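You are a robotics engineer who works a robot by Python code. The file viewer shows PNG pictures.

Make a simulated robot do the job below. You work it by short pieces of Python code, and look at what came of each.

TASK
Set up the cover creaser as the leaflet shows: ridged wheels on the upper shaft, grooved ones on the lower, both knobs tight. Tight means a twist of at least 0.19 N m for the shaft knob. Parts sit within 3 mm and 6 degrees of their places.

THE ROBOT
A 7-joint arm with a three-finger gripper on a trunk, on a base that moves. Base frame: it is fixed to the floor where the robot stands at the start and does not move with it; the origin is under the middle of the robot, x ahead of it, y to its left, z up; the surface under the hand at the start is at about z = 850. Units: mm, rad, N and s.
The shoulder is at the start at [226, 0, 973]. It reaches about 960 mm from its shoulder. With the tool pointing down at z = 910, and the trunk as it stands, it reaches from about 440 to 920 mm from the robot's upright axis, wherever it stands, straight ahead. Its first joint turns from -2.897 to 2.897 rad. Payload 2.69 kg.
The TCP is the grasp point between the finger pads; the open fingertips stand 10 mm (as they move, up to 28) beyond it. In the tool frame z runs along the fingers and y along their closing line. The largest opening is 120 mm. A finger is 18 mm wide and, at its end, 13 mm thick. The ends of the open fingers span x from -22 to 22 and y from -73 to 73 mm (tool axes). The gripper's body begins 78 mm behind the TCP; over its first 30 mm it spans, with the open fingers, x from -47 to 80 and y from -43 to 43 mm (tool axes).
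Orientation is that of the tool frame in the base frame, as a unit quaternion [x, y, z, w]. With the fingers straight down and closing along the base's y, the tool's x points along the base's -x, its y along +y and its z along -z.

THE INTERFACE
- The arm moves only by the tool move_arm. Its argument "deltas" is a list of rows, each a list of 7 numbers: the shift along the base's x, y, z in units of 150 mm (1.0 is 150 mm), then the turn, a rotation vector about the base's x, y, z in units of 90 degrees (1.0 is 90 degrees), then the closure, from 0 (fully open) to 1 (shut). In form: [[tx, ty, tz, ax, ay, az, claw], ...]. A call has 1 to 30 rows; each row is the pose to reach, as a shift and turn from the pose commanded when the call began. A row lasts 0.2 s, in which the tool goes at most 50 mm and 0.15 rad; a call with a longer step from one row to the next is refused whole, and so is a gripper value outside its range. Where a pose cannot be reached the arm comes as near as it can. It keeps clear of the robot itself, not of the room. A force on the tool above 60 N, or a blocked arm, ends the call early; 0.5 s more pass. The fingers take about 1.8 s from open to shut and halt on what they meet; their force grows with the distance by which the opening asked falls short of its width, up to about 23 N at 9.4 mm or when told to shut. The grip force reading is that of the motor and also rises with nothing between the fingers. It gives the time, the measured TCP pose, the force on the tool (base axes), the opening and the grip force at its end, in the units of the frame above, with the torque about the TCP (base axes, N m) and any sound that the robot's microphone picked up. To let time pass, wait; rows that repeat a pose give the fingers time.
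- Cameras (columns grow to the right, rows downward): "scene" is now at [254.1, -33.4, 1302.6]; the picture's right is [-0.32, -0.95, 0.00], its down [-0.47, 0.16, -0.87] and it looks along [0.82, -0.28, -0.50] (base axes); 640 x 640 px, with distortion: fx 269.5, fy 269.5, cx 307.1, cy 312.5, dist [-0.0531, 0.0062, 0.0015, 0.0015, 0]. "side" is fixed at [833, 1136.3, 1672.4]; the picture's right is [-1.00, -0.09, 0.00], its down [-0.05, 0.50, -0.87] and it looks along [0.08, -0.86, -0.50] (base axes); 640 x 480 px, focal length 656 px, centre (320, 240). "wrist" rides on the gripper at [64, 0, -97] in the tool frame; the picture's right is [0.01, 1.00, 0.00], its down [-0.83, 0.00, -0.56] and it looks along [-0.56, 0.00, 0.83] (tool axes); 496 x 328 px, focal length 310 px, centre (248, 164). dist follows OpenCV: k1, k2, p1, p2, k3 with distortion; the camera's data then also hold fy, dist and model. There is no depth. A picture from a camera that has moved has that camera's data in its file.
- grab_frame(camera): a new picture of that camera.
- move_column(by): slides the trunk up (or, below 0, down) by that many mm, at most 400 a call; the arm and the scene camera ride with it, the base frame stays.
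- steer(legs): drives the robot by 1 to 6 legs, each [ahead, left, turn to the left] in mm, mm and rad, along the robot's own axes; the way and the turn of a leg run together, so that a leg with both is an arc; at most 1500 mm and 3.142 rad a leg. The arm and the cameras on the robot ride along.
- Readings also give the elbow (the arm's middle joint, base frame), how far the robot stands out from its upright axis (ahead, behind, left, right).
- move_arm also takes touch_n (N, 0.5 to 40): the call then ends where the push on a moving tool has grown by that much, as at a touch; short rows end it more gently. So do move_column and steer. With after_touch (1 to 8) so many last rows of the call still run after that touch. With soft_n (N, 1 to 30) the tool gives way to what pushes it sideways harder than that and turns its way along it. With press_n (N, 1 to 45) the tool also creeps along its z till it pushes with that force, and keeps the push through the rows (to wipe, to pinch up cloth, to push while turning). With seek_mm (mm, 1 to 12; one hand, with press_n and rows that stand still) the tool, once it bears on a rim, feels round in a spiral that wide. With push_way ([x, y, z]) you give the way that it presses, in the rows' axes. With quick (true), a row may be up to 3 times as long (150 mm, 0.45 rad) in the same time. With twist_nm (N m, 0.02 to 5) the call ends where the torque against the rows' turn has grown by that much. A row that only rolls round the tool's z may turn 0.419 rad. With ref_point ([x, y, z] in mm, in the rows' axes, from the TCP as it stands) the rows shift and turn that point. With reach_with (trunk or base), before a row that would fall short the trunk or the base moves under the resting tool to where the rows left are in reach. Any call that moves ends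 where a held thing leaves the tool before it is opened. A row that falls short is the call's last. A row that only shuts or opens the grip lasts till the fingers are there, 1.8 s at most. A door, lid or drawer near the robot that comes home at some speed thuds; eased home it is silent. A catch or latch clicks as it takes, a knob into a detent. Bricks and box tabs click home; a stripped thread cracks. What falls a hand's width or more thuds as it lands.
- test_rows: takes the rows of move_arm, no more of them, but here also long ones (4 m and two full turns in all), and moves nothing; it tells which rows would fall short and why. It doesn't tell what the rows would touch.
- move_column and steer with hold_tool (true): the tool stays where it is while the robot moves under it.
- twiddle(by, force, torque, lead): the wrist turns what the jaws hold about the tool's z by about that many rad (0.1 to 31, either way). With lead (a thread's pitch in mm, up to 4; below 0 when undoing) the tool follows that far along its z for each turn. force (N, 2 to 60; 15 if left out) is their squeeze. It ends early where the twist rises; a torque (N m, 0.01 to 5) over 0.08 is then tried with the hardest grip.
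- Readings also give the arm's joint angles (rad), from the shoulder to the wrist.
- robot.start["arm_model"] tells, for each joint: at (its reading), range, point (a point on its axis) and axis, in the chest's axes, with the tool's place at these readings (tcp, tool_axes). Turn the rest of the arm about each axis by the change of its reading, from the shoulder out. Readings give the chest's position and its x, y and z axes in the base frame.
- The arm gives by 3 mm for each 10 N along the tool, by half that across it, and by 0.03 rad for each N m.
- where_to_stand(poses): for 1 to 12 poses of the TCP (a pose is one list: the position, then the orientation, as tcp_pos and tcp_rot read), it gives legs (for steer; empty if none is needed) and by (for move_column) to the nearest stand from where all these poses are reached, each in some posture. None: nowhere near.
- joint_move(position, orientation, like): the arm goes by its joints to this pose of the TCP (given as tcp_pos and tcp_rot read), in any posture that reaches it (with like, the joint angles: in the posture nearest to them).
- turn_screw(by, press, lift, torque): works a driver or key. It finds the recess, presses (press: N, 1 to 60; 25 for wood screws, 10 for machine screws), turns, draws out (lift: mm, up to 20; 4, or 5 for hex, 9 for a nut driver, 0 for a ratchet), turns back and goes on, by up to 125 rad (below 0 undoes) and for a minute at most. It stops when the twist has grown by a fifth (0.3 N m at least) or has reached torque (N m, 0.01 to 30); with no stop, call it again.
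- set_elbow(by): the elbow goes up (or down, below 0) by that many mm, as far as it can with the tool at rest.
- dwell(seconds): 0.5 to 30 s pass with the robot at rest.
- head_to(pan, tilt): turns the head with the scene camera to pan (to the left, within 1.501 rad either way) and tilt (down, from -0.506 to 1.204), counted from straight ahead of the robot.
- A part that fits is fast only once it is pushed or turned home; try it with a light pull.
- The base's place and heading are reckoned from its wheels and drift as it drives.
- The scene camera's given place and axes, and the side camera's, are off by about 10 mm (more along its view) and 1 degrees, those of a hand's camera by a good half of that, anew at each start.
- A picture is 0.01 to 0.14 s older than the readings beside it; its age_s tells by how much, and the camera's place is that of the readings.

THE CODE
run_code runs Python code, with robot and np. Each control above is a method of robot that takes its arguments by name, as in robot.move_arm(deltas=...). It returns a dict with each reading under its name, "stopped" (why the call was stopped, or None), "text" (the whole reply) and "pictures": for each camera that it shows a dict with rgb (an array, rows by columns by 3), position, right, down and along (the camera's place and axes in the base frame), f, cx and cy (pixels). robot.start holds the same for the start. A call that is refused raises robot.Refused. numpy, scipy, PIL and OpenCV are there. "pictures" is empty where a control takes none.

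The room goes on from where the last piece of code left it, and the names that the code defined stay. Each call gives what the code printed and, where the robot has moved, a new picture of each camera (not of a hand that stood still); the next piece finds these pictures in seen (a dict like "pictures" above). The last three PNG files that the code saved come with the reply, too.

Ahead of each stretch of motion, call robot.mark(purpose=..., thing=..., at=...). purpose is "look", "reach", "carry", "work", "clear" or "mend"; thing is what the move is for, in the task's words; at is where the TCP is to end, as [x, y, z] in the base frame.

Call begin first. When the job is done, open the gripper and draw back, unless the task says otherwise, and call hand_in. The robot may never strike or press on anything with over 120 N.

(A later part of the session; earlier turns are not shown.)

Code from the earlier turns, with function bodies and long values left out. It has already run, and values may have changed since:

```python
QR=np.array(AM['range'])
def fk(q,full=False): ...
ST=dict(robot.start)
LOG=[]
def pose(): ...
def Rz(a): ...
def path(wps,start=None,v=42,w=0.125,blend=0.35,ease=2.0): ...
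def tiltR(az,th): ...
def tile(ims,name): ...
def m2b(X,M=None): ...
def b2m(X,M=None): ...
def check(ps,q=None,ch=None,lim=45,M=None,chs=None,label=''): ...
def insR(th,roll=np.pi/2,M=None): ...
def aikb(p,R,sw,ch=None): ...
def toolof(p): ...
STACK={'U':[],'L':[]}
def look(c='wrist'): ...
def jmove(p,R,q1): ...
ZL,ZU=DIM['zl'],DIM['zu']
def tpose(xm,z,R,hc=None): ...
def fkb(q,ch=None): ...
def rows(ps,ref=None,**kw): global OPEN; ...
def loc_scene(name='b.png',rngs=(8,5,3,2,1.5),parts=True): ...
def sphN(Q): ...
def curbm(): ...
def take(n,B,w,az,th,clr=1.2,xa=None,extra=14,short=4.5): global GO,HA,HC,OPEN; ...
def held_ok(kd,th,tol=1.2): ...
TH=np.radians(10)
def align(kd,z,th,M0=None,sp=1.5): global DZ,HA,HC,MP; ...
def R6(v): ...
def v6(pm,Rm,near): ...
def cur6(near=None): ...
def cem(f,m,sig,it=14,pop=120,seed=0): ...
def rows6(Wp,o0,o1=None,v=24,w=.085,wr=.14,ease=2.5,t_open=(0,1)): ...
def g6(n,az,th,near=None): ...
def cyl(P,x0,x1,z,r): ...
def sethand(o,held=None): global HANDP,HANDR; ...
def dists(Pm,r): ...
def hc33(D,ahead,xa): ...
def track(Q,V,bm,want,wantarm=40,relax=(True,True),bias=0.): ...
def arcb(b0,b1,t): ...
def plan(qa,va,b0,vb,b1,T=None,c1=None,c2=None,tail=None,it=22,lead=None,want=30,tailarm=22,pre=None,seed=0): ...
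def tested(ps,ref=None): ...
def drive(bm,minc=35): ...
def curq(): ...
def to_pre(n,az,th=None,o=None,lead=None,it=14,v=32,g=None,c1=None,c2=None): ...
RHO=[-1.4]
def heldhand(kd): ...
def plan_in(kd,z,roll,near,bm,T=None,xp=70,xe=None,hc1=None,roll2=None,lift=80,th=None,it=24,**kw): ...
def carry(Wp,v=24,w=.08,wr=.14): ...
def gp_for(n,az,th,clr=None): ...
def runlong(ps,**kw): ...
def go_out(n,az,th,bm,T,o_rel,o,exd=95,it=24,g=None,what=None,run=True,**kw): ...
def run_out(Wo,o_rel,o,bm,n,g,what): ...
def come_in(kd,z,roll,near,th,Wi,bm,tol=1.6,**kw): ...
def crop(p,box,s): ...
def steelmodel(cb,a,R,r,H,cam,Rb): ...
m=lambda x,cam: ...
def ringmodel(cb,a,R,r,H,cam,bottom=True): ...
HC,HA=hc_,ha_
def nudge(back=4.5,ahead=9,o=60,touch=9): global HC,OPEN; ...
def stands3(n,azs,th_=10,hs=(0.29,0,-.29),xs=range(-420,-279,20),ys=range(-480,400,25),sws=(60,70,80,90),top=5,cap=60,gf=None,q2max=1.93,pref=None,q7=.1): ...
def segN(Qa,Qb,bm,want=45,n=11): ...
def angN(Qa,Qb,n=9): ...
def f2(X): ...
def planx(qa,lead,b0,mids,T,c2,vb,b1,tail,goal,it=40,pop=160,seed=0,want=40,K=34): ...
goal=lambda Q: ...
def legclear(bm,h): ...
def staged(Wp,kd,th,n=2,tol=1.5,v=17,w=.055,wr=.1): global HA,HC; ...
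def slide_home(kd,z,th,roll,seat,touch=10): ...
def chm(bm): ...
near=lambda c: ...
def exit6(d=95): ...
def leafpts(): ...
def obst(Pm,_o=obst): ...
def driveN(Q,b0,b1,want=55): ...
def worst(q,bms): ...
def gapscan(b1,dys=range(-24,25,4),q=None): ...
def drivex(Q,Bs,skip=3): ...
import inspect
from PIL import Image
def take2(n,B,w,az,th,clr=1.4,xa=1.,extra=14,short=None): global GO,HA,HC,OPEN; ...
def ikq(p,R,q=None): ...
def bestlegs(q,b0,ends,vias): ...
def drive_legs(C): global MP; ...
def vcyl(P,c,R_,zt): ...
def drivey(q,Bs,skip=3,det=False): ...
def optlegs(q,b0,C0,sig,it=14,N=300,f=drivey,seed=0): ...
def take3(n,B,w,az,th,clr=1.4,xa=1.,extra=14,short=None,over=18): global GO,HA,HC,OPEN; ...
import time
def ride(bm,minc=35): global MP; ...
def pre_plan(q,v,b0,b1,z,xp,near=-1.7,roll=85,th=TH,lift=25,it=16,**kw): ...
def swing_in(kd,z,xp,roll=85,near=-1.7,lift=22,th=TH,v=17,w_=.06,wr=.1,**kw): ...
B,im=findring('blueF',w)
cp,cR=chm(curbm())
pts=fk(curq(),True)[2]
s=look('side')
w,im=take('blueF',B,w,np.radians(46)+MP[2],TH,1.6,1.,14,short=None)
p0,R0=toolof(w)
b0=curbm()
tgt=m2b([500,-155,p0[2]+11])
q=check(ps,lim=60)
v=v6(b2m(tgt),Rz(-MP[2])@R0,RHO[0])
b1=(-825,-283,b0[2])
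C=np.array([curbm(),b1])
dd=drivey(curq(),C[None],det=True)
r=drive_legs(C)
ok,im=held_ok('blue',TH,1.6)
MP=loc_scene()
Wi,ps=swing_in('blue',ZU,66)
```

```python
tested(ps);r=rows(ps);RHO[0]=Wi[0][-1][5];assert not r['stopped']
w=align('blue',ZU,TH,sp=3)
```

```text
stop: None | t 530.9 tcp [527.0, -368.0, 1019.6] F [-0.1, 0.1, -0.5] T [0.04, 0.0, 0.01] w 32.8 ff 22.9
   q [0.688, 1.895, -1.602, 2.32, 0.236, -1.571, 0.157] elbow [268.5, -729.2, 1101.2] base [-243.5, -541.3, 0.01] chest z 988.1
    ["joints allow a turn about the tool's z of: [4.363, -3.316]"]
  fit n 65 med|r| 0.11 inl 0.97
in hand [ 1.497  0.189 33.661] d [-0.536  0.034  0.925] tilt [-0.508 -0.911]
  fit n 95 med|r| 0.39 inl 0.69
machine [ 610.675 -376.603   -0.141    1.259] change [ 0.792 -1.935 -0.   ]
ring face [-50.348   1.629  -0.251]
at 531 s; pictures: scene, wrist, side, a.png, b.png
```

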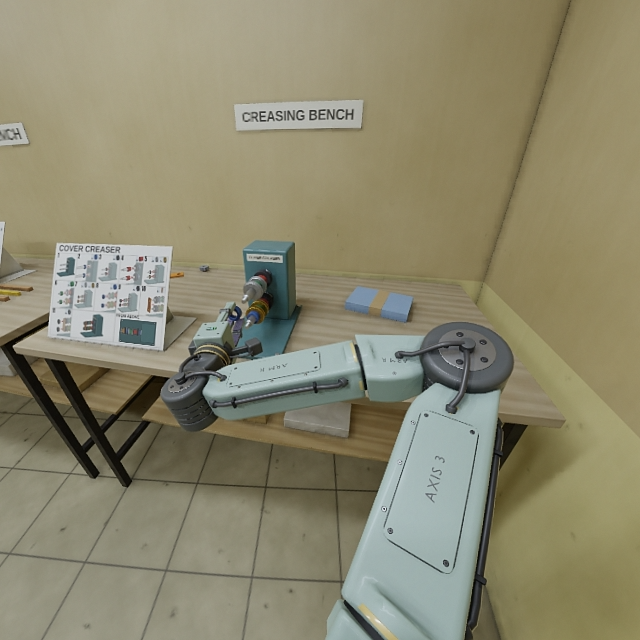

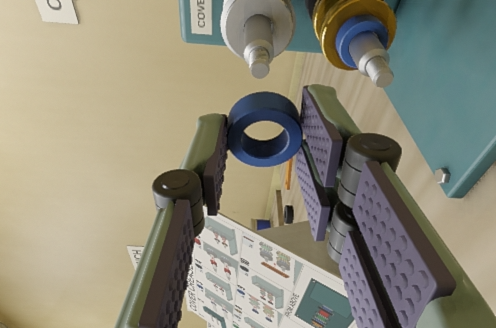

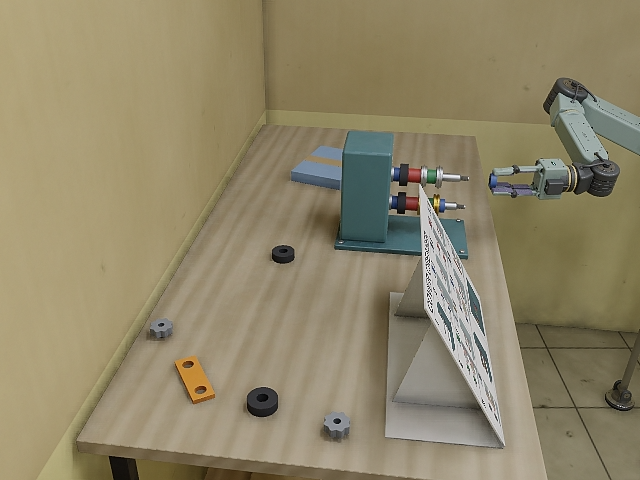

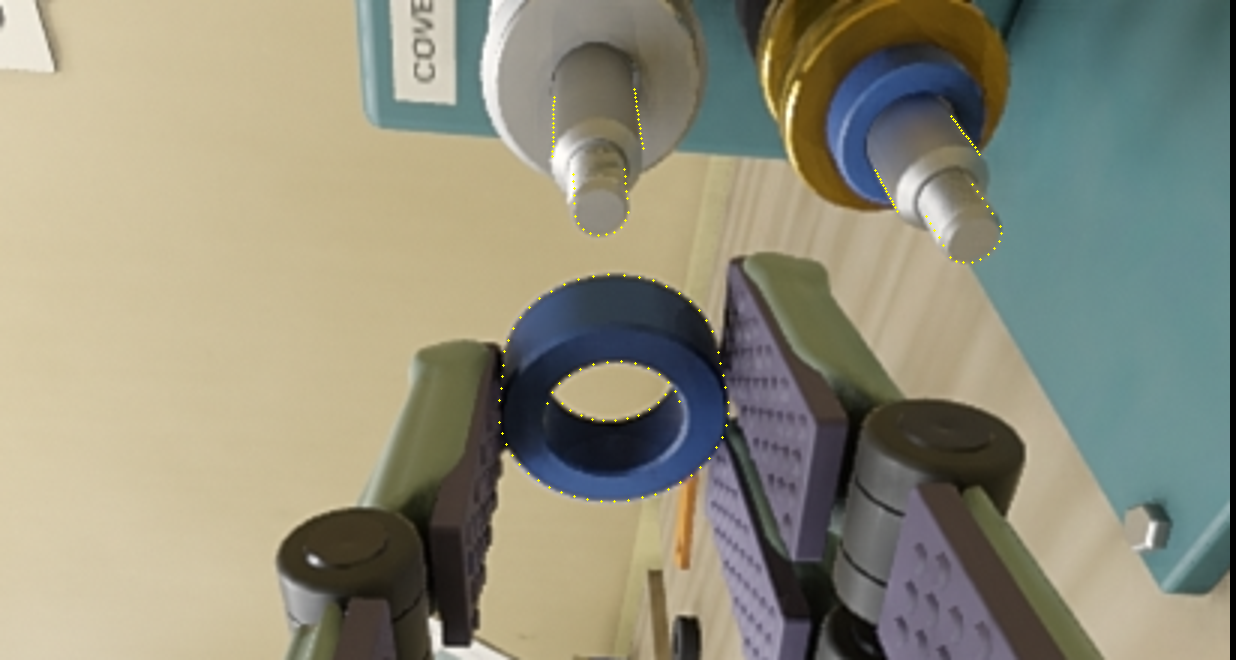

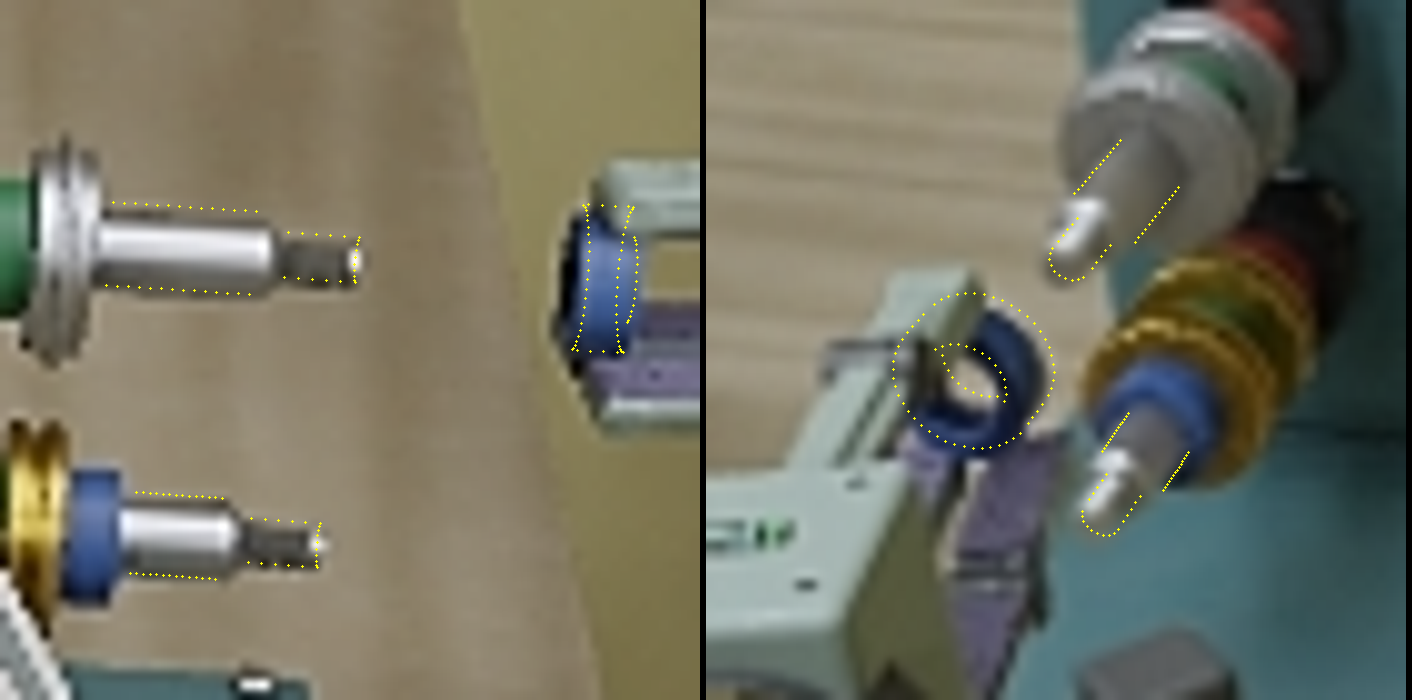

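```python
r,xm=slide_home('blue',ZU,TH,85,61.5)
```

```text
stop: stopped in row 21: the force on the tool changed by as much as was asked; the commanded pose now lies on the row's line, as far along as the tool got | t 537.8 tcp [638.2, -383.2, 1021.0] F [-3.3, 0.4, -0.7] T [-0.04, -0.04, -0.03] w 32.8 ff 23.0
   q [0.667, 1.864, -1.658, 2.004, 0.199, -1.283, 0.115] elbow [276.4, -726.0, 1087.8] base [-243.4, -541.3, 0.01] chest z 987.1
    ["joints allow a turn about the tool's z of: [6.283, -3.316]", "stopped in row 21: the force on the tool changed by as much as was asked; the commanded pose now lies on the row's line, as far along as the tool got"]
ring face at 61.6
at 538 s; pictures: scene, wrist, side, b.png
```

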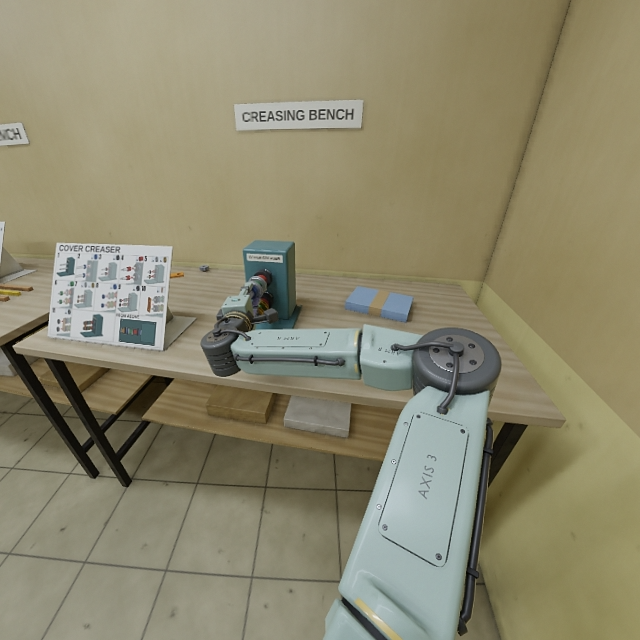

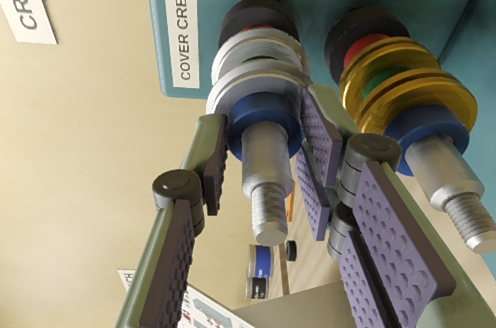

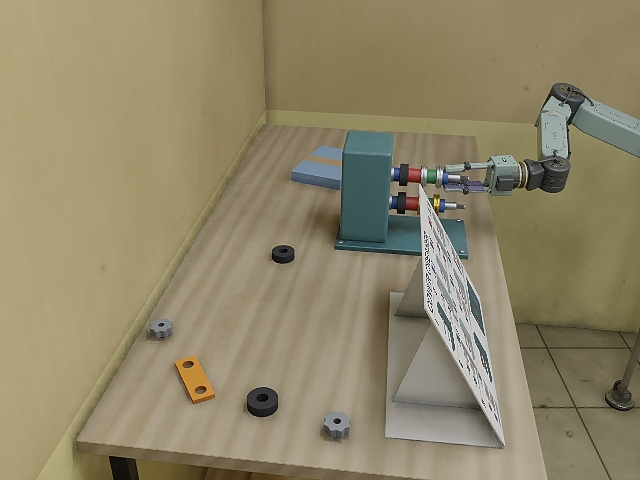

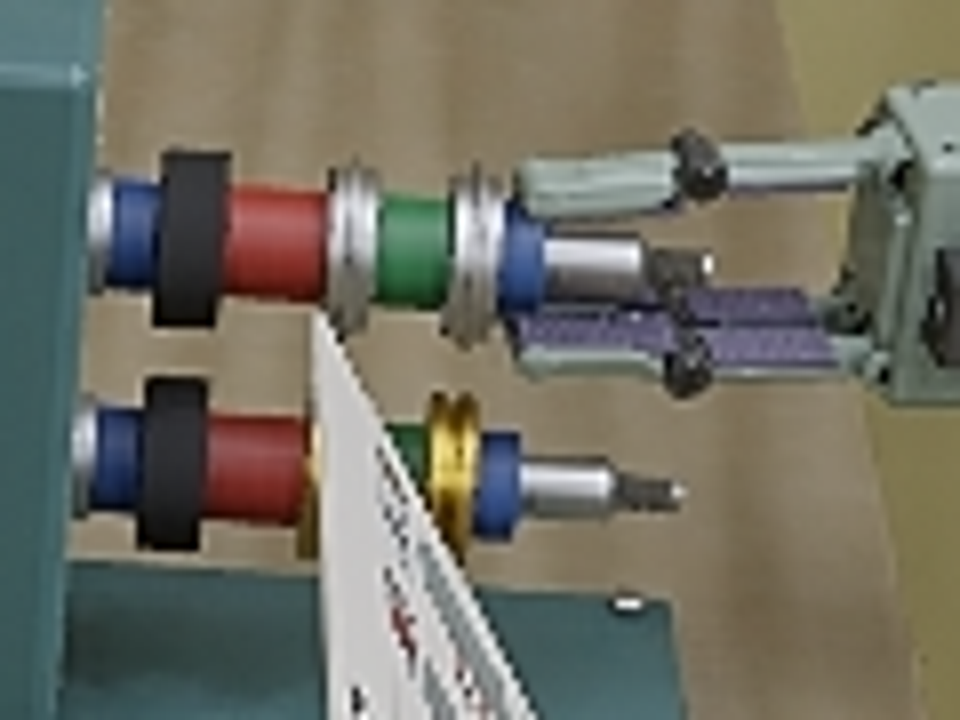

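```python
STACK['U'].append((14,17))
cz0=list(ST['chest position']);ST['chest position']=[cz0[0],cz0[1],1028.]
try:
    t0=time.time()
    print('right side, elbow right');stands4('black2',(45,70,90),10,(0,.15,.3),(-290,-320,-350),range(-380,-100,30),(-70,-80,-90,-100,-110),3)
    print('gap, elbow right');stands4('black2',(-60,-40,-20,0,20),10,(-.3,0),range(-540,-299,40),range(100,560,30),(-50,-60,-70,-80,-90,-100),4)
    print('gap, elbow left');stands4('black2',(-40,-20,0,20),10,(0,-.15),range(-540,-299,30),range(-260,260,30),(50,60,70,80,90,100),6)
    print(time.time()-t0)
finally: ST['chest position']=cz0
```

```text
right side, elbow right
black2 az,h,bx,by,sw (90, 0, -290, -230, -70) arm 30 (15) hand 82 [ 0.1   1.91 -1.75  1.41  1.99 -1.3  -0.33]
black2 az,h,bx,by,sw (90, 0, -290, -200, -70) arm 30 (15) hand 82 [ 0.19  1.92 -1.73  1.48  1.99 -1.29 -0.33]
black2 az,h,bx,by,sw (90, 0, -290, -230, -70) arm 30 (15) hand 82 [ 0.1   1.91 -1.75  1.41 -1.15  1.3   2.82]
gap, elbow right
black2 az,h,bx,by,sw (-40, 0, -460, 400, -60) arm 58 (15) hand 91 [ 0.8   1.93 -1.98  0.99  1.97 -1.33  0.8 ]
black2 az,h,bx,by,sw (-40, 0, -460, 400, -60) arm 58 (15) hand 91 [ 0.8   1.93 -1.98  0.99 -1.17  1.33 -2.34]
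black2 az,h,bx,by,sw (-40, -0.3, -460, 460, -60) arm 56 (17) hand 91 [ 0.46  1.91 -1.99  0.93  1.97 -1.34  0.79]
black2 az,h,bx,by,sw (-40, -0.3, -460, 460, -60) arm 56 (17) hand 91 [ 0.46  1.91 -1.99  0.93 -1.17  1.34 -2.35]
gap, elbow left
black2 az,h,bx,by,sw (-40, 0, -420, -140, 60) arm 57 (17) hand 91 [-0.95  1.93  1.98  0.99 -2.22 -1.32  0.79]
black2 az,h,bx,by,sw (-40, 0, -420, -140, 60) arm 57 (17) hand 91 [-0.95  1.93  1.98  0.99  0.92  1.32 -2.35]
black2 az,h,bx,by,sw (-40, -0.15, -420, -110, 60) arm 57 (15) hand 91 [-1.09  1.92  1.99  0.96 -2.22 -1.33  0.8 ]
black2 az,h,bx,by,sw (-40, -0.15, -420, -110, 60) arm 57 (15) hand 91 [-1.09  1.92  1.99  0.96  0.92  1.33 -2.34]
black2 az,h,bx,by,sw (-40, 0, -480, -80, 50) arm 56 (15) hand 91 [-0.68  1.93  2.2   0.75 -2.4  -1.33  0.81]
black2 az,h,bx,by,sw (-40, 0, -480, -80, 50) arm 55 (15) hand 91 [-0.68  1.93  2.2   0.75  0.74  1.33 -2.33]
16.16322898864746
at 538 s; pictures: none, as the robot has not moved
```

```python
for i,l in enumerate(LOG):
    if i>0 and 'joint angles' in l and 'joint angles' in LOG[i-1]:
        a=np.array(LOG[i-1]['joint angles']);b_=np.array(l['joint angles'])
        if a[2]*b_[2]<0 or a[5]*b_[5]<0: print(i,LOG[i-1]['time'],l['time'],a.round(2),b_.round(2),np.round(LOG[i-1]['tcp_pos']),np.round(l['tcp_pos']),l['text'][:0])
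print([ (i,np.round(l['joint angles'],1).tolist()) for i,l in enumerate(LOG) if 'joint angles' in l and i in (0,5,15,17,66,70,82,83,84,85,86)])
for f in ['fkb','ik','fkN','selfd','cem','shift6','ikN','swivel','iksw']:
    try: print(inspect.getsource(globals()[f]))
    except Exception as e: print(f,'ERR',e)
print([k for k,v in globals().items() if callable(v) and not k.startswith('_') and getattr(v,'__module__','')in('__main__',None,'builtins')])
```

```text
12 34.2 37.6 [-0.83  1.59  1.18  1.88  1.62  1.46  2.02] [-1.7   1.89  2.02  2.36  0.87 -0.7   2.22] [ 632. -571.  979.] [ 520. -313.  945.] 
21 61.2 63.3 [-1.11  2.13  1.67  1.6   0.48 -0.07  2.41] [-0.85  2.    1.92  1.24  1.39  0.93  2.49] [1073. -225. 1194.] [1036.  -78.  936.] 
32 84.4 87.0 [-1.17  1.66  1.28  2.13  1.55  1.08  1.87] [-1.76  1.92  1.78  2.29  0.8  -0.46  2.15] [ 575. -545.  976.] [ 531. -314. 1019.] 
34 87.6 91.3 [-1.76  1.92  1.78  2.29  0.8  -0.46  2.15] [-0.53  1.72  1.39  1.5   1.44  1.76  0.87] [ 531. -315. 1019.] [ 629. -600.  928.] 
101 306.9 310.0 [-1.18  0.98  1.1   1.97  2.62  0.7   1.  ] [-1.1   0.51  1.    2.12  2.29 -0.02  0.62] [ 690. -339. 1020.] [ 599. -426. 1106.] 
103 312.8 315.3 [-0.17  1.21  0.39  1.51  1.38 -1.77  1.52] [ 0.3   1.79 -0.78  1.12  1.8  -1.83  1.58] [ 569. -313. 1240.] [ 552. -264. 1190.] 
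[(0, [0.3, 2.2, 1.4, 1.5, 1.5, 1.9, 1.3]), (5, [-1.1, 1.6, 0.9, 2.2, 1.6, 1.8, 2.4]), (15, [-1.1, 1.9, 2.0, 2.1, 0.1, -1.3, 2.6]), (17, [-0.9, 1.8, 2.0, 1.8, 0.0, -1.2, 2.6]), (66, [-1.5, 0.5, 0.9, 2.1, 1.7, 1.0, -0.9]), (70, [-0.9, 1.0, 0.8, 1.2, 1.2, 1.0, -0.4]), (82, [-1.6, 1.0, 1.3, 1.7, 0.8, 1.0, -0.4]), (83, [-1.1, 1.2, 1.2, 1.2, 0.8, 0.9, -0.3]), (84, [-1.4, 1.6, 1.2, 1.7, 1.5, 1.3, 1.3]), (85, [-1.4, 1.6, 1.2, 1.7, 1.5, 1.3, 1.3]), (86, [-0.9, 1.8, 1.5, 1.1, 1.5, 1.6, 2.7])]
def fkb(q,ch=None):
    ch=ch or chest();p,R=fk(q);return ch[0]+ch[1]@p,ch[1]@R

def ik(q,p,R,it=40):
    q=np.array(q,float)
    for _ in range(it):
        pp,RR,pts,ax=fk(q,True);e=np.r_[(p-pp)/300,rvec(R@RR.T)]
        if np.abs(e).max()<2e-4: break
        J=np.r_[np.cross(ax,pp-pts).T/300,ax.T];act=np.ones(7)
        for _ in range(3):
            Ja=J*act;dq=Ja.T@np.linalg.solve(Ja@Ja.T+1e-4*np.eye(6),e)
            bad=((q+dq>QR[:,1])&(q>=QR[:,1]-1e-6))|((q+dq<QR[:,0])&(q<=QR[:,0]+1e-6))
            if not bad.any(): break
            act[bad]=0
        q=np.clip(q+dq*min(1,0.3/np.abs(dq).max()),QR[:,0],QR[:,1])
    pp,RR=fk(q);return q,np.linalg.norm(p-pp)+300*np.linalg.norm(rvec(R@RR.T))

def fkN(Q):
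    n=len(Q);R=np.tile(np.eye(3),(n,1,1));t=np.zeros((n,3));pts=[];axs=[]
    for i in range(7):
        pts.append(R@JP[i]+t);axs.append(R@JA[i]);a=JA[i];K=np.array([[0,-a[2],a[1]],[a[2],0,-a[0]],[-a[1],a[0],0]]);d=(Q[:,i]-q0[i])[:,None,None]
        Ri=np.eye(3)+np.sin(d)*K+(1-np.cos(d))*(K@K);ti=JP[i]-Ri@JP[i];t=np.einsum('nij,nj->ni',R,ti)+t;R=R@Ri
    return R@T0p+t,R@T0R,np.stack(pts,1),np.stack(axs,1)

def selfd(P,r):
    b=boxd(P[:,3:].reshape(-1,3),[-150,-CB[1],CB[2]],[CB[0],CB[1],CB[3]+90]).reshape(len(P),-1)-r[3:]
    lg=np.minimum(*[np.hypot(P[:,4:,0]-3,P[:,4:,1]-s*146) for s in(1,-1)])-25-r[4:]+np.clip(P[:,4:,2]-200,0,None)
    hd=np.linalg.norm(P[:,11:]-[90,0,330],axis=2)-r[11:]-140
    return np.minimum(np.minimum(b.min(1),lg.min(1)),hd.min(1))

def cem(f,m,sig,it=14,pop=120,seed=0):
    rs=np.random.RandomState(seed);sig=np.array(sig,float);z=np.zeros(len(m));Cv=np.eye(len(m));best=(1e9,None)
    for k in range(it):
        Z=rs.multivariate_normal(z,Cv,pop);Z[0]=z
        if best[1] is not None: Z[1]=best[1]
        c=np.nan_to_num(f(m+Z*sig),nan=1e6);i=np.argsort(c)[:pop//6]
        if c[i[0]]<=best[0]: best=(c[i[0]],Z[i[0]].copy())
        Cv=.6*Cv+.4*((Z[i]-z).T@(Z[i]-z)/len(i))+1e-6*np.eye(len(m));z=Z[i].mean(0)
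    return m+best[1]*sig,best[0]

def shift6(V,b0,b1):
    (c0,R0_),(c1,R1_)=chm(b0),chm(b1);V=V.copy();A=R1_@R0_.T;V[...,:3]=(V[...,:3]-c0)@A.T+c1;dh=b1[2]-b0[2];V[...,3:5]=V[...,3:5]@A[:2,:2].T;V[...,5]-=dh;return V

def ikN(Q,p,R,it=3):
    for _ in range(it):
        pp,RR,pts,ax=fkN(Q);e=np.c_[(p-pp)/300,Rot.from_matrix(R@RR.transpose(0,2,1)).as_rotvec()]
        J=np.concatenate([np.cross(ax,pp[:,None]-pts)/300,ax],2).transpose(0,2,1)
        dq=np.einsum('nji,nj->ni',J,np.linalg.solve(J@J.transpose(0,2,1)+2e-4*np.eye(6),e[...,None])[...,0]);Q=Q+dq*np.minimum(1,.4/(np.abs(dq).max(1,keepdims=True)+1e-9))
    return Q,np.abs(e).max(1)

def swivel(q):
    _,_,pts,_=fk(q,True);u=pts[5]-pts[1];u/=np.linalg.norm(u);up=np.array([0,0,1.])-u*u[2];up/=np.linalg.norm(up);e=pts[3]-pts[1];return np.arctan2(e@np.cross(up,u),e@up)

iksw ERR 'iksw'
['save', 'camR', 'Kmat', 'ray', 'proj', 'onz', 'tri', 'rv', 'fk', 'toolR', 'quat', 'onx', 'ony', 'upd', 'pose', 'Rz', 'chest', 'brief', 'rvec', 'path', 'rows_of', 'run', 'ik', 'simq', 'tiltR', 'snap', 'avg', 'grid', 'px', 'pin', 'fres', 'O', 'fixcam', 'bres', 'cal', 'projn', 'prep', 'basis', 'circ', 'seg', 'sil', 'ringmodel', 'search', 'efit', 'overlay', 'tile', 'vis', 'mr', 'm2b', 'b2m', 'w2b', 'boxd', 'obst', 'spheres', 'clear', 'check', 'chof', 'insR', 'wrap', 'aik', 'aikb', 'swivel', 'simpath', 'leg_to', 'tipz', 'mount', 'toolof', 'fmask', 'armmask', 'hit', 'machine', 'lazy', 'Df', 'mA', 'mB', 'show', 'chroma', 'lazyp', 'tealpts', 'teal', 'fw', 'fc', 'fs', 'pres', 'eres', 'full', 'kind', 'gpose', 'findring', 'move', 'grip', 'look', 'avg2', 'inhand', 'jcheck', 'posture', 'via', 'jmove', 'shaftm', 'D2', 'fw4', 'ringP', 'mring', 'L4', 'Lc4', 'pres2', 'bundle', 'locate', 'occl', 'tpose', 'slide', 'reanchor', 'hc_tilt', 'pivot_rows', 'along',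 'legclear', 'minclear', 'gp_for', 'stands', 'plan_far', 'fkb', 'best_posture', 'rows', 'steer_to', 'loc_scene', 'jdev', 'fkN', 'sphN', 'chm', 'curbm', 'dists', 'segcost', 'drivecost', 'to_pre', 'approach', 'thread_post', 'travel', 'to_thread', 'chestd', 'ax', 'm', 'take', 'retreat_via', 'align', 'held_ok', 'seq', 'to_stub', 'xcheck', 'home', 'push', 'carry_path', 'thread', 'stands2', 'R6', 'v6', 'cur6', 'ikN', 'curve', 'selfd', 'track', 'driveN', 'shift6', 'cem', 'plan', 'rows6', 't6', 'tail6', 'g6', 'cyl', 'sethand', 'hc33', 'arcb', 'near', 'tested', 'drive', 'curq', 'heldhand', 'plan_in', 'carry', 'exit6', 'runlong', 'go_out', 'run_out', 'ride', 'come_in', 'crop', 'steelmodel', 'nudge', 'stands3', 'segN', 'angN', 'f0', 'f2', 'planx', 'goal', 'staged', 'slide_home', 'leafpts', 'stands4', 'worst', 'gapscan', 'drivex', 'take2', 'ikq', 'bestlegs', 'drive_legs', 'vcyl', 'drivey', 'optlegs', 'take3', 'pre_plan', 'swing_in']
at 538 s; pictures: none, as the robot has not moved
```

```python
print('chest as it is');o=stands4('black2',(-50,-40,-25,-10),10,(0,-.15),range(-520,-399,20),range(-180,20,20),(45,50,60,70),8)
```

```text
chest as it is
black2 az,h,bx,by,sw (-40, -0.15, -480, -40, 60) arm 51 (15) hand 91 [-0.83  1.91  2.01  0.68 -2.24 -1.45  0.78]
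black2 az,h,bx,by,sw (-40, -0.15, -480, -40, 60) arm 51 (15) hand 91 [-0.83  1.91  2.01  0.68  0.9   1.45 -2.36]
black2 az,h,bx,by,sw (-40, 0, -520, 0, 45) arm 51 (15) hand 91 [-0.44  1.92  2.31  0.49 -2.49 -1.45  0.78]
black2 az,h,bx,by,sw (-40, 0, -520, 0, 45) arm 51 (15) hand 91 [-0.44  1.92  2.31  0.49  0.65  1.45 -2.36]
black2 az,h,bx,by,sw (-40, 0, -520, 0, 50) arm 51 (17) hand 91 [-0.45  1.9   2.22  0.49 -2.41 -1.46  0.77]
black2 az,h,bx,by,sw (-40, 0, -520, 0, 50) arm 51 (17) hand 91 [-0.45  1.9   2.22  0.49  0.73  1.46 -2.38]
black2 az,h,bx,by,sw (-50, -0.15, -460, -60, 60) arm 51 (16) hand 96 [-0.89  1.92  2.01  0.72 -2.27 -1.47  0.98]
black2 az,h,bx,by,sw (-50, -0.15, -460, -60, 60) arm 51 (16) hand 96 [-0.89  1.92  2.01  0.72  0.87  1.47 -2.16]
at 538 s; pictures: none, as the robot has not moved
```

```python
sethand(50);p0,R0=pose();b0=curbm()
# exit: straight back along the shaft until the fingertips are 45 mm before the stub
va=cur6(RHO[0]);ex=va.copy();ex[:3]-=50*R6(va)[0][:,2];e2=ex.copy();e2[0]=-100;e2[1]=ex[1]+15;e2[2]+=5
Wex=np.array([va,ex,e2]);psx=rows6(Wex,44,68,v=34,w=.12,ease=2,t_open=(.6,1));qx=check(psx,lim=40)
ST['chest position']=[cz0[0],cz0[1],1028.];sethand(68)
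def qat(v,bm,sw,neg=True):
    ch=chm(bm);c=aikb(v[:3],R6(v)[0],np.radians(sw),ch);c=[q for q in c if (q[5]<0)==neg];return c[0] if c else None
g,pre=g6('black2',-35,TH);print(g,pre)
res=[]
for b1 in[(-440,-100,0),(-460,-80,0),(-440,-80,-.1),(-420,-100,-.1),(-440,-40,-.15),(-420,-60,-.15)]:
    for sw in(55,65,75):
        qs=[qat(v,b1,sw) for v in(pre,g)]
        if any(q is None for q in qs): continue
        P,r_,_=sphN(np.array(qs));cp,cR=chm(b1);d=dists(P@cR.T+cp,r_);print(b1,sw,d[:,3:22].min(1).round(),qs[0].round(2))
```

```text
n 6 err 0.1 q [ 0.66  1.91 -1.57  2.34  0.28 -1.62  0.16] margin [2.17 0.25 0.91 0.23 2.58 0.39 2.85] maxstep 0.09 elbow [ 273. -719. 1109.] {('shaftU', 'knuckle'): (11, 0), ('shaftL', 'knuckle'): (22, 0)}
[414.95 146.98 881.91  -0.1   -0.14   0.61] [406.7  152.76 939.03  -0.1   -0.14   0.61]
(-440, -100, 0) 55 [71. 50.] [-0.88  2.04  2.03  0.98 -2.32 -1.36  0.67]
(-440, -100, 0) 65 [51. 32.] [-0.92  1.96  1.86  0.98 -2.15 -1.42  0.62]
(-440, -100, 0) 75 [33. 21.] [-0.94  1.88  1.7   0.98 -2.   -1.49  0.58]
(-460, -80, 0) 55 [66. 46.] [-0.81  2.02  2.05  0.9  -2.32 -1.38  0.66]
(-460, -80, 0) 65 [47. 30.] [-0.84  1.95  1.88  0.9  -2.15 -1.44  0.61]
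(-460, -80, 0) 75 [31. 20.] [-0.86  1.88  1.71  0.9  -1.99 -1.5   0.57]
(-440, -80, -0.1) 55 [72. 52.] [-0.98  2.04  2.03  0.96 -2.32 -1.36  0.68]
(-440, -80, -0.1) 65 [52. 34.] [-1.01  1.96  1.86  0.96 -2.16 -1.43  0.63]
(-440, -80, -0.1) 75 [35. 23.] [-1.03  1.88  1.7   0.96 -2.   -1.5   0.59]
(-420, -100, -0.1) 55 [78. 57.] [-1.05  2.05  2.02  1.03 -2.32 -1.35  0.69]
(-420, -100, -0.1) 65 [57. 38.] [-1.09  1.97  1.85  1.03 -2.16 -1.42  0.64]
(-420, -100, -0.1) 75 [38. 26.] [-1.1   1.89  1.69  1.03 -2.   -1.49  0.6 ]
(-440, -40, -0.15) 55 [63. 38.] [-1.03  2.05  2.01  1.04 -2.31 -1.34  0.61]
(-440, -40, -0.15) 65 [40. 18.] [-1.06  1.97  1.85  1.04 -2.15 -1.41  0.55]
(-440, -40, -0.15) 75 [19.  4.] [-1.08  1.89  1.69  1.04 -1.99 -1.48  0.51]
(-420, -60, -0.15) 55 [68. 43.] [-1.1   2.07  2.    1.1  -2.31 -1.32  0.62]
(-420, -60, -0.15) 65 [45. 22.] [-1.13  1.99  1.83  1.1  -2.15 -1.39  0.57]
(-420, -60, -0.15) 75 [23.  6.] [-1.15  1.9   1.68  1.1  -1.99 -1.47  0.52]
at 538 s; pictures: none, as the robot has not moved
```

```python
def stands5(gfun,azs,hs,xs,ys,side=1,top=6,q2=1.89,cap=60,hov=58,q4min=.55,pref=None,swmin=35):
    C=[];Q=[]
    for az in azs:
        g,pre=gfun(az);Rg=R6(g)[0];pp=g[:3]-hov*Rg[:,2]
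        for h in hs:
          for bx in xs:
            if legclear((bx,0),h)<22: continue
            for by in ys:
                ch=chm((bx,by,h))
                if not 430<np.linalg.norm(g[:3]-235*Rg[:,2]-ch[0]-ch[1]@[100,0,0])<712: continue
                for sw in range(swmin,125,5):
                    a=[q for q in aikb(pp,Rg,np.radians(side*sw),ch) if q[5]<0]
                    if a and a[0][1]<=q2: break
                else: continue
                b_=[q for q in aikb(g[:3],Rg,np.radians(side*(sw+2)),ch) if q[5]<0]
                if not b_ or min(a[0][3],b_[0][3])<q4min or a[0][5]<-1.82: continue
                if np.minimum(np.array([a[0],b_[0]])-QR[:,0],QR[:,1]-np.array([a[0],b_[0]])).min()<.2: continue
                C.append((az,h,bx,by,sw));Q+=[a[0],b_[0]]
    if not Q: print('none');return
    P,r,_=sphN(np.array(Q));Pm=np.array([p@chm((c[2],c[3],c[1]))[1].T+chm((c[2],c[3],c[1]))[0] for p,c in zip(P,[c for c in C for _ in(0,1)])]);d=dists(Pm,r).reshape(len(C),2,-1).min(1)
    arm=d[:,2:22].min(1);hand=d[:,22:37].min(1);sc=np.minimum(arm,cap)+np.minimum(hand,30)+(0 if pref is None else np.array([pref(c) for c in C]))
    for i in np.argsort(-sc)[:top]: print('az,h,bx,by,sw',C[i],'arm %.0f (%d) hand %.0f'%(arm[i],2+d[i,2:22].argmin(),hand[i]),Q[2*i].round(2))
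    return C,Q,arm
for cz in(988.,1028.):
    ST['chest position']=[cz0[0],cz0[1],cz]
    for th in(10,20):
        t0=time.time();print('chest',cz,'tilt',th,'left');o=stands5(lambda az:g6('black2',az,np.radians(th)),(-45,-20,0),(0,),range(-560,-339,30),range(-260,120,30),1,3)
    print('right');o=stands5(lambda az:g6('black2',az,TH),(-45,-20,0),(0,),range(-560,-339,30),range(200,560,30),-1,3);print(time.time()-t0)
ST['chest position']=cz0
```

```text
chest 988.0 tilt 10 left
az,h,bx,by,sw (-20, 0, -470, -110, 80) arm 47 (15) hand 76 [-0.8   1.88  1.64  0.73 -1.9  -1.6   0.4 ]
az,h,bx,by,sw (-20, 0, -440, -140, 80) arm 40 (6) hand 76 [-0.92  1.89  1.61  0.86 -1.91 -1.58  0.39]
az,h,bx,by,sw (0, 0, -440, -140, 85) arm 39 (12) hand 68 [-0.95  1.85  1.52  0.94 -1.77 -1.6  -0.02]
chest 988.0 tilt 20 left
az,h,bx,by,sw (-20, 0, -410, -200, 80) arm 45 (6) hand 69 [-1.19  1.89  1.58  1.06 -2.01 -1.4   0.47]
az,h,bx,by,sw (-20, 0, -440, -170, 80) arm 45 (15) hand 69 [-1.1   1.88  1.59  1.01 -1.99 -1.4   0.43]
az,h,bx,by,sw (-20, 0, -380, -200, 85) arm 40 (6) hand 69 [-1.3   1.85  1.48  1.2  -1.94 -1.43  0.42]
right
az,h,bx,by,sw (-45, 0, -470, 380, 80) arm 36 (16) hand 94 [ 0.76  1.89 -1.61  0.87  1.7  -1.64  0.9 ]
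az,h,bx,by,sw (-45, 0, -410, 440, 85) arm 35 (16) hand 94 [ 1.    1.86 -1.49  1.11  1.66 -1.66  0.91]
az,h,bx,by,sw (-45, 0, -380, 470, 85) arm 34 (9) hand 94 [ 1.11  1.86 -1.47  1.19  1.67 -1.65  0.88]
3.8313381671905518
chest 1028.0 tilt 10 left
az,h,bx,by,sw (-20, 0, -440, -140, 75) arm 49 (17) hand 76 [-0.95  1.88  1.71  0.93 -1.96 -1.48  0.38]
az,h,bx,by,sw (-20, 0, -470, -110, 75) arm 48 (17) hand 76 [-0.83  1.87  1.73  0.82 -1.96 -1.5   0.37]
az,h,bx,by,sw (-20, 0, -410, -170, 75) arm 47 (6) hand 76 [-1.06  1.89  1.69  1.02 -1.97 -1.48  0.4 ]
chest 1028.0 tilt 20 left
az,h,bx,by,sw (-20, 0, -410, -200, 75) arm 52 (14) hand 69 [-1.21  1.88  1.68  1.11 -2.06 -1.3   0.48]
az,h,bx,by,sw (-45, 0, -470, -140, 65) arm 50 (16) hand 94 [-0.85  1.88  1.93  0.65 -2.34 -1.44  1.05]
az,h,bx,by,sw (-45, 0, -440, -170, 70) arm 49 (10) hand 94 [-0.97  1.87  1.83  0.74 -2.27 -1.45  1.06]
right
az,h,bx,by,sw (-45, 0, -530, 290, 65) arm 45 (16) hand 94 [ 0.43  1.89 -1.94  0.58  1.91 -1.54  0.89]
az,h,bx,by,sw (-20, 0, -500, 380, 75) arm 43 (15) hand 76 [ 0.71  1.86 -1.74  0.76  1.82 -1.51  0.39]
az,h,bx,by,sw (-20, 0, -410, 470, 80) arm 42 (15) hand 76 [ 1.07  1.85 -1.6   1.11  1.77 -1.51  0.39]
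2.9793646335601807
at 538 s; pictures: none, as the robot has not moved
```

```python
sethand(68);b1=np.array([-465,-112,0.]);g,pre=g6('black2',-20,TH)
def switch(qa,qbs,bm,m0,it=30,want=60):
    out=[]
    for qb in qbs:
        def f(X):
            X=np.clip(X,QR[:,0]+.05,QR[:,1]-.05);N=len(X);A=np.tile(qa,(N,1));Bq=np.tile(qb,(N,1));c1,i1=segN(A,X,bm,want);c2,i2=segN(X,Bq,bm,want)
            return c1+c2+.5*(angN(A,X)+angN(X,Bq))
        x,c=cem(f,np.array(m0,float),[.3,.3,.3,.3,.5,.4,.5],it,100);x=np.clip(x,QR[:,0]+.05,QR[:,1]-.05)
        i1=segN(qa[None],x[None],bm)[1][0];i2=segN(x[None],qb[None],bm)[1][0];cp,cR=chm(bm)
        print('cost %.2f'%c,x.round(2),'mid at',(cp+cR@fk(x)[0]).round(),'[clear,self,dev,sink,len]',i1.round(),i2.round());out.append((c,x,qb))
    return out
qbs=[]
for dx,dy,dz,t in((0,0,20,10),(-40,10,30,20),(-60,10,30,30)):
    v=v6(pre[:3]+[dx,dy,dz],tiltR(np.radians(-20),np.radians(t)),pre[5]);q=qat(v,b1,82);qbs.append(q);cp,cR=chm(b0);print(q.round(2),(cp+cR@fk(q)[0]).round())
    C=optlegs(q,b0,[(-700,-160,.03),b1],[(50,30,.04),(0,0,0)],it=8,N=160);print('  ',C[1].round(2),{k:int(v[0]) for k,v in drivey(q,C[None],det=True).items() if v[0]<70},'direct',int(drivey(q,np.array([[b0,b1]]))[0]))
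SW=switch(qx,qbs,b0,[-.3,1.1,.1,1.7,-.3,-1.3,.2])
```

```text
[-0.8   1.9   1.6   0.71 -1.87 -1.64  0.41] [ -2. 106. 959.]
   [-602.87 -132.46    0.06] {'housing': 44, 'baseplate': 69, 'shaftU': 49, 'shaftL': 47, 'leaflet': 44, 'black2': 62, 'stackU': 49, 'stackL': 47} direct 13
[-1.12  1.91  1.51  1.14 -1.96 -1.43  0.28] [-43. 110. 969.]
   [-629.07 -190.41    0.09] {'housing': 38, 'shaftU': 63, 'shaftL': 59, 'leaflet': 22, 'stackU': 60, 'stackL': 58} direct 22
[-1.31  1.9   1.47  1.38 -2.   -1.22  0.25] [-62. 107. 969.]
   [-635.16 -193.33    0.08] {'housing': 30, 'shaftU': 64, 'shaftL': 58, 'leaflet': 12, 'stackU': 59, 'stackL': 54} direct 12
cost 7.09 [-0.2   1.49  0.07  0.67  1.38 -1.77 -0.06] mid at [ -52.  181. 1115.] [clear,self,dev,sink,len] [ 60.  52. 132.   0. 351.] [ 47.  44.  90.   0. 277.]
cost 6.06 [-0.31  1.41  0.34  0.99  1.24 -1.79 -0.34] mid at [ -68.  157. 1179.] [clear,self,dev,sink,len] [ 81.  52. 103.   0. 361.] [ 60.  21. 115.   0. 355.]
cost 6.43 [-0.8   1.89 -0.53  0.54 -0.89 -1.79  0.42] mid at [-119.  195. 1329.] [clear,self,dev,sink,len] [ 95.  45. 133.   0. 571.] [ 60.  14.  89.   0. 532.]
at 538 s; pictures: none, as the robot has not moved
```

```python
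qT=qbs[0]
R_=[]
for m0 in([-.3,1.1,.1,1.7,-.3,-1.3,.2],[-.2,1.2,0,1.0,0,-1.7,.2],[.1,1.3,-.4,1.3,.3,-1.6,.2],[-.4,1.5,.8,.7,-.8,-1.9,.3],[0,1.4,-.5,.6,.6,-1.9,.2]):
    R_+=switch(qx,[qT],b0,m0,it=36,want=50)
c,qm,_=min(R_,key=lambda a:a[0]);print(angN(qx[None],qm[None]),angN(qm[None],qT[None]))
cp,cR=chm(b0)
for a,b_ in((qx,qm),(qm,qT)):
    for t in np.linspace(0,1,6): p,R,pts,_=fk(a+(b_-a)*t,True);print((cp+cR@p).round(),(cR@R[:,2]).round(2),'elbow',(cp+cR@pts[3]).round())
```

```text
cost 6.06 [-0.15  1.55 -0.08  0.51  1.46 -1.78  0.09] mid at [ -40.  175. 1088.] [clear,self,dev,sink,len] [ 50.  52. 139.   0. 352.] [ 47.  44.  83.   0. 257.]
cost 6.06 [-0.17  1.51  0.02  0.58  1.42 -1.79 -0.09] mid at [ -43.  173. 1098.] [clear,self,dev,sink,len] [ 51.  52. 137.   0. 352.] [ 47.  44.  84.   0. 257.]
cost 6.09 [-0.19  1.73 -0.21  0.42  1.31 -1.42 -0.5 ] mid at [  14.  226. 1165.] [clear,self,dev,sink,len] [ 50.  52. 138.   0. 427.] [ 47.  44.  70.   0. 314.]
cost 6.06 [-0.15  1.54 -0.08  0.52  1.49 -1.79  0.07] mid at [ -44.  172. 1091.] [clear,self,dev,sink,len] [ 50.  52. 133.   0. 339.] [ 47.  44.  85.   0. 261.]
cost 6.08 [-0.19  1.73 -0.21  0.42  1.29 -1.41 -0.44] mid at [  18.  225. 1165.] [clear,self,dev,sink,len] [ 50.  52. 140.   0. 431.] [ 47.  44.  69.   0. 315.]
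[2.9] [1.72]
[-104.    5. 1027.] [ 0.99  0.17 -0.02] elbow [-290. -385. 1109.]
[ -48.   34. 1123.] [ 0.99  0.07 -0.16] elbow [-268. -336. 1093.]
[ -11.   47. 1172.] [ 0.88  0.15 -0.46] elbow [-255. -286. 1077.]
[   6.   70. 1168.] [ 0.57  0.44 -0.7 ] elbow [-249. -237. 1059.]
[  -3.  115. 1132.] [ 0.08  0.75 -0.66] elbow [-250. -188. 1038.]
[ -40.  175. 1088.] [-0.41  0.87 -0.27] elbow [-259. -141. 1014.]
[ -40.  175. 1088.] [-0.41  0.87 -0.27] elbow [-259. -141. 1014.]
[  -2.  191. 1095.] [-0.14  0.87 -0.47] elbow [-274. -109. 1038.]
[  36.  181. 1089.] [ 0.1   0.77 -0.63] elbow [-292.  -79. 1058.]
[  55.  156. 1057.] [ 0.24  0.58 -0.78] elbow [-315.  -50. 1074.]
[  41.  128. 1006.] [ 0.24  0.31 -0.92] elbow [-342.  -21. 1088.]
[ -2. 106. 959.] [ 0.17 -0.03 -0.98] elbow [-375.    6. 1101.]
at 538 s; pictures: none, as the robot has not moved
```

```python
def qm6(q,bm,near):
    cp,cR=chm(bm);p,R=fk(q);return v6(cp+cR@p,cR@R,near)
vT=qm6(qT,b0,.3);print(vT)
def switch2(qa,qb,bm,m0,it=30,want=50,seed=0):
    def f(X):
        X=np.clip(X,QR[:,0]+.05,QR[:,1]-.05);N=len(X);A=np.tile(qa,(N,1));Bq=np.tile(qb,(N,1));c1,i1=segN(A,X,bm,want);c2,i2=segN(X,Bq,bm,want)
        mg=np.minimum(X-QR[:,0],QR[:,1]-X).min(1)
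        return c1+c2+1.*(angN(A,X)+angN(X,Bq))+(i1[:,4]+i2[:,4])/150-20*np.clip(.22-mg,0,None)+20*np.clip(.12-mg,0,None)
    x,c=cem(f,np.array(m0,float),[.3,.3,.3,.3,.5,.4,.5],it,100,seed);x=np.clip(x,QR[:,0]+.05,QR[:,1]-.05)
    i1=segN(qa[None],x[None],bm)[1][0];i2=segN(x[None],qb[None],bm)[1][0];cp,cR=chm(bm)
    print('cost %.2f'%c,x.round(2),'mid at',(cp+cR@fk(x)[0]).round(),'[clear,self,dev,sink,len]',i1.round(),i2.round(),'ang',angN(qa[None],x[None]).round(1),angN(x[None],qb[None]).round(1));return c,x
OPT=[]
for v1 in([-70,80,1000,.15,-.9,-.6],[-45,110,985,.05,-.55,0],[-20,120,975,0,-.35,.15]):
    W1=np.array([va,ex,[-85,20,1022,.28,-1.4,-1.5],v1]);ps1=rows6(W1,44,68,v=34,w=.12,wr=.145,ease=2,t_open=(.4,1));q1=check(ps1,lim=40)
    c,x=switch2(q1,qT,b0,[-.3,1.3,0,1.0,-.2,-1.7,.3]);OPT.append((W1,ps1,q1,x))
```

```text
[ -1.62 106.4  959.24  -0.03  -0.17   0.2 ]
 n 13 err 0.2 q [ 0.32  1.55 -1.14  1.87  0.73 -1.81  0.79] margin [2.17 0.29 0.91 0.34 2.13 0.2  2.21] maxstep 0.09 elbow [ 335. -620.  995.] {('shaftU', 'knuckle'): (11, 0), ('shaftL', 'knuckle'): (22, 0)}
cost 8.98 [-0.62  1.85 -0.89  0.23  0.13 -1.85  0.61] mid at [ -24.  175. 1071.] [clear,self,dev,sink,len] [ 50.  60.  53.   0. 214.] [ 47.  44.  90.   0. 350.] ang [0.7] [1.]
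 n 18 err 0.1 q [ 0.08  1.53 -0.98  1.43  0.85 -1.95  1.17] margin [2.17 0.29 0.91 0.35 2.01 0.06 1.83] maxstep 0.09 elbow [ 344. -540.  994.] {('shaftU', 'knuckle'): (11, 0), ('shaftL', 'knuckle'): (22, 0)}
cost 7.13 [-0.72  1.65  0.35  0.61 -0.62 -1.89  0.66] mid at [ -42.  218. 1016.] [clear,self,dev,sink,len] [ 53.  73. 140.   0. 307.] [ 47.  44.  48.   0. 172.] ang [0.8] [0.4]
 n 20 err 0.1 q [-0.03  1.61 -0.97  1.07  0.94 -1.95  1.18] margin [2.17 0.29 0.91 0.35 1.92 0.06 1.82] maxstep 0.13 elbow [ 340. -498. 1021.] {('shaftU', 'knuckle'): (11, 0), ('shaftL', 'knuckle'): (22, 0)}
cost 5.91 [-0.72  1.7   0.5   0.55 -0.82 -1.89  0.67] mid at [ -30.  187. 1019.] [clear,self,dev,sink,len] [ 50.  69. 106.   0. 244.] [ 47.  44.  39.   0. 137.] ang [0.6] [0.3]
at 538 s; pictures: none, as the robot has not moved
```

```python
W1,ps1,q1,x=OPT[2]
ps=[(*pose(),44)]+ps1;tested(ps)
robot.mark(purpose='clear',thing='blue spacer',at=[float(v) for v in ps[-1][0]]);r=rows(ps);assert not r['stopped'];RHO[0]=W1[-1][5]
b0=curbm();qT=qat(v6(pre[:3]+[0,0,20],tiltR(np.radians(-20),TH),pre[5]),b1,82);print(qT)
c,qm=switch2(curq(),qT,b0,x)
```

```text
stop: None | t 543.3 tcp [608.2, -254.8, 976.1] F [-0.2, 0.4, -0.1] T [-0.01, 0.01, -0.01] w 67.3 ff 0.1
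   q [0.024, 1.698, -1.145, 1.075, 1.133, -1.859, 1.23] elbow [339.5, -512.3, 1049.5] base [-243.5, -541.3, 0.01] chest z 986.8
    ["joints allow a turn about the tool's z of: [1.745, -4.189]"]
[-0.79  1.9   1.6   0.71 -1.87 -1.64  0.41]
cost 6.61 [-0.68  1.69  0.32  0.52 -0.56 -1.89  0.76] mid at [ -37.  210. 1015.] [clear,self,dev,sink,len] [ 50.  72. 117.   0. 267.] [ 47.  44.  53.   0. 173.] ang [0.7] [0.3]
at 543 s; pictures: scene, wrist, side
```

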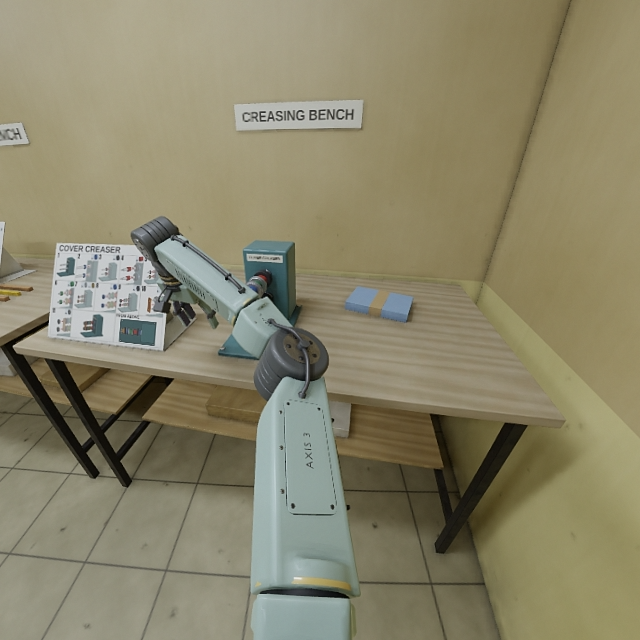

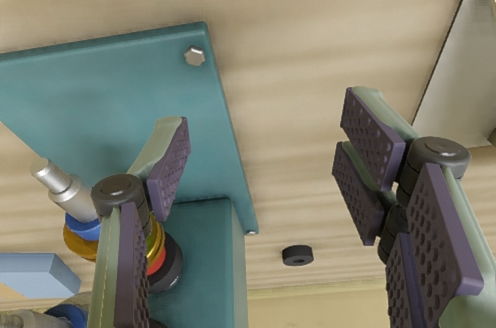

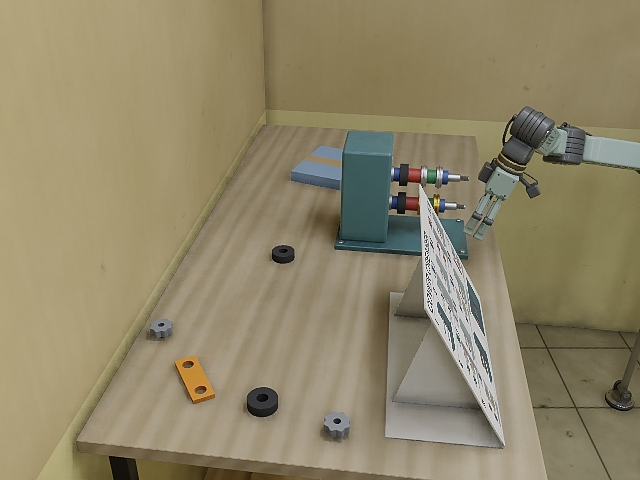

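```python
robot.mark(purpose='reach',thing='black roller',at=[float(v) for v in m2b(g[:3])])
r=jmove(*fkb(qm),qm);assert not r['stopped'];print(curq()-qm)
i2=segN(curq()[None],qT[None],curbm())[1][0];print(i2.round());assert i2[0]>35
r=jmove(*fkb(qT),qT);print(curq()-qT);RHO[0]=vT[5]
C=optlegs(curq(),curbm(),[(-603,-132,.06),b1],[(40,20,.03),(0,0,0)],it=8,N=160);print(C.round(2).tolist(),{k:int(v[0]) for k,v in drivey(curq(),C[None],det=True).items() if v[0]<70})
```

```text
stop: None | t 546.3 tcp [607.9, -165.3, 1015.2] F [-0.6, 0.1, 0.8] T [0.05, -0.01, -0.01] w 67.5 ff 0.1
   q [-0.668, 1.686, 0.283, 0.51, -0.52, -1.888, 0.773] elbow [267.3, -326.6, 1059.2] base [-243.5, -541.3, 0.01] chest z 987.0
[ 0.01  0.   -0.04 -0.01  0.04 -0.    0.01]
[ 46.  44.  56.   0. 178.]
stop: None | t 548.9 tcp [627.6, -271.9, 958.9] F [0.1, 0.0, 0.3] T [0.02, 0.01, -0.03] w 67.5 ff 0.1
   q [-0.789, 1.859, 1.487, 0.698, -1.766, -1.684, 0.401] elbow [249.0, -317.6, 1088.3] base [-243.5, -541.3, 0.01] chest z 985.8
[ 0.01 -0.04 -0.11 -0.01  0.11 -0.04 -0.  ]
[[-822.63, -282.87, 0.15], [-614.93, -163.45, 0.09], [-465.0, -112.0, 0.0]] {'housing': 42, 'shaftU': 43, 'shaftL': 46, 'leaflet': 45, 'black2': 63, 'stackU': 42, 'stackL': 46}
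at 549 s; pictures: scene, wrist, side
```

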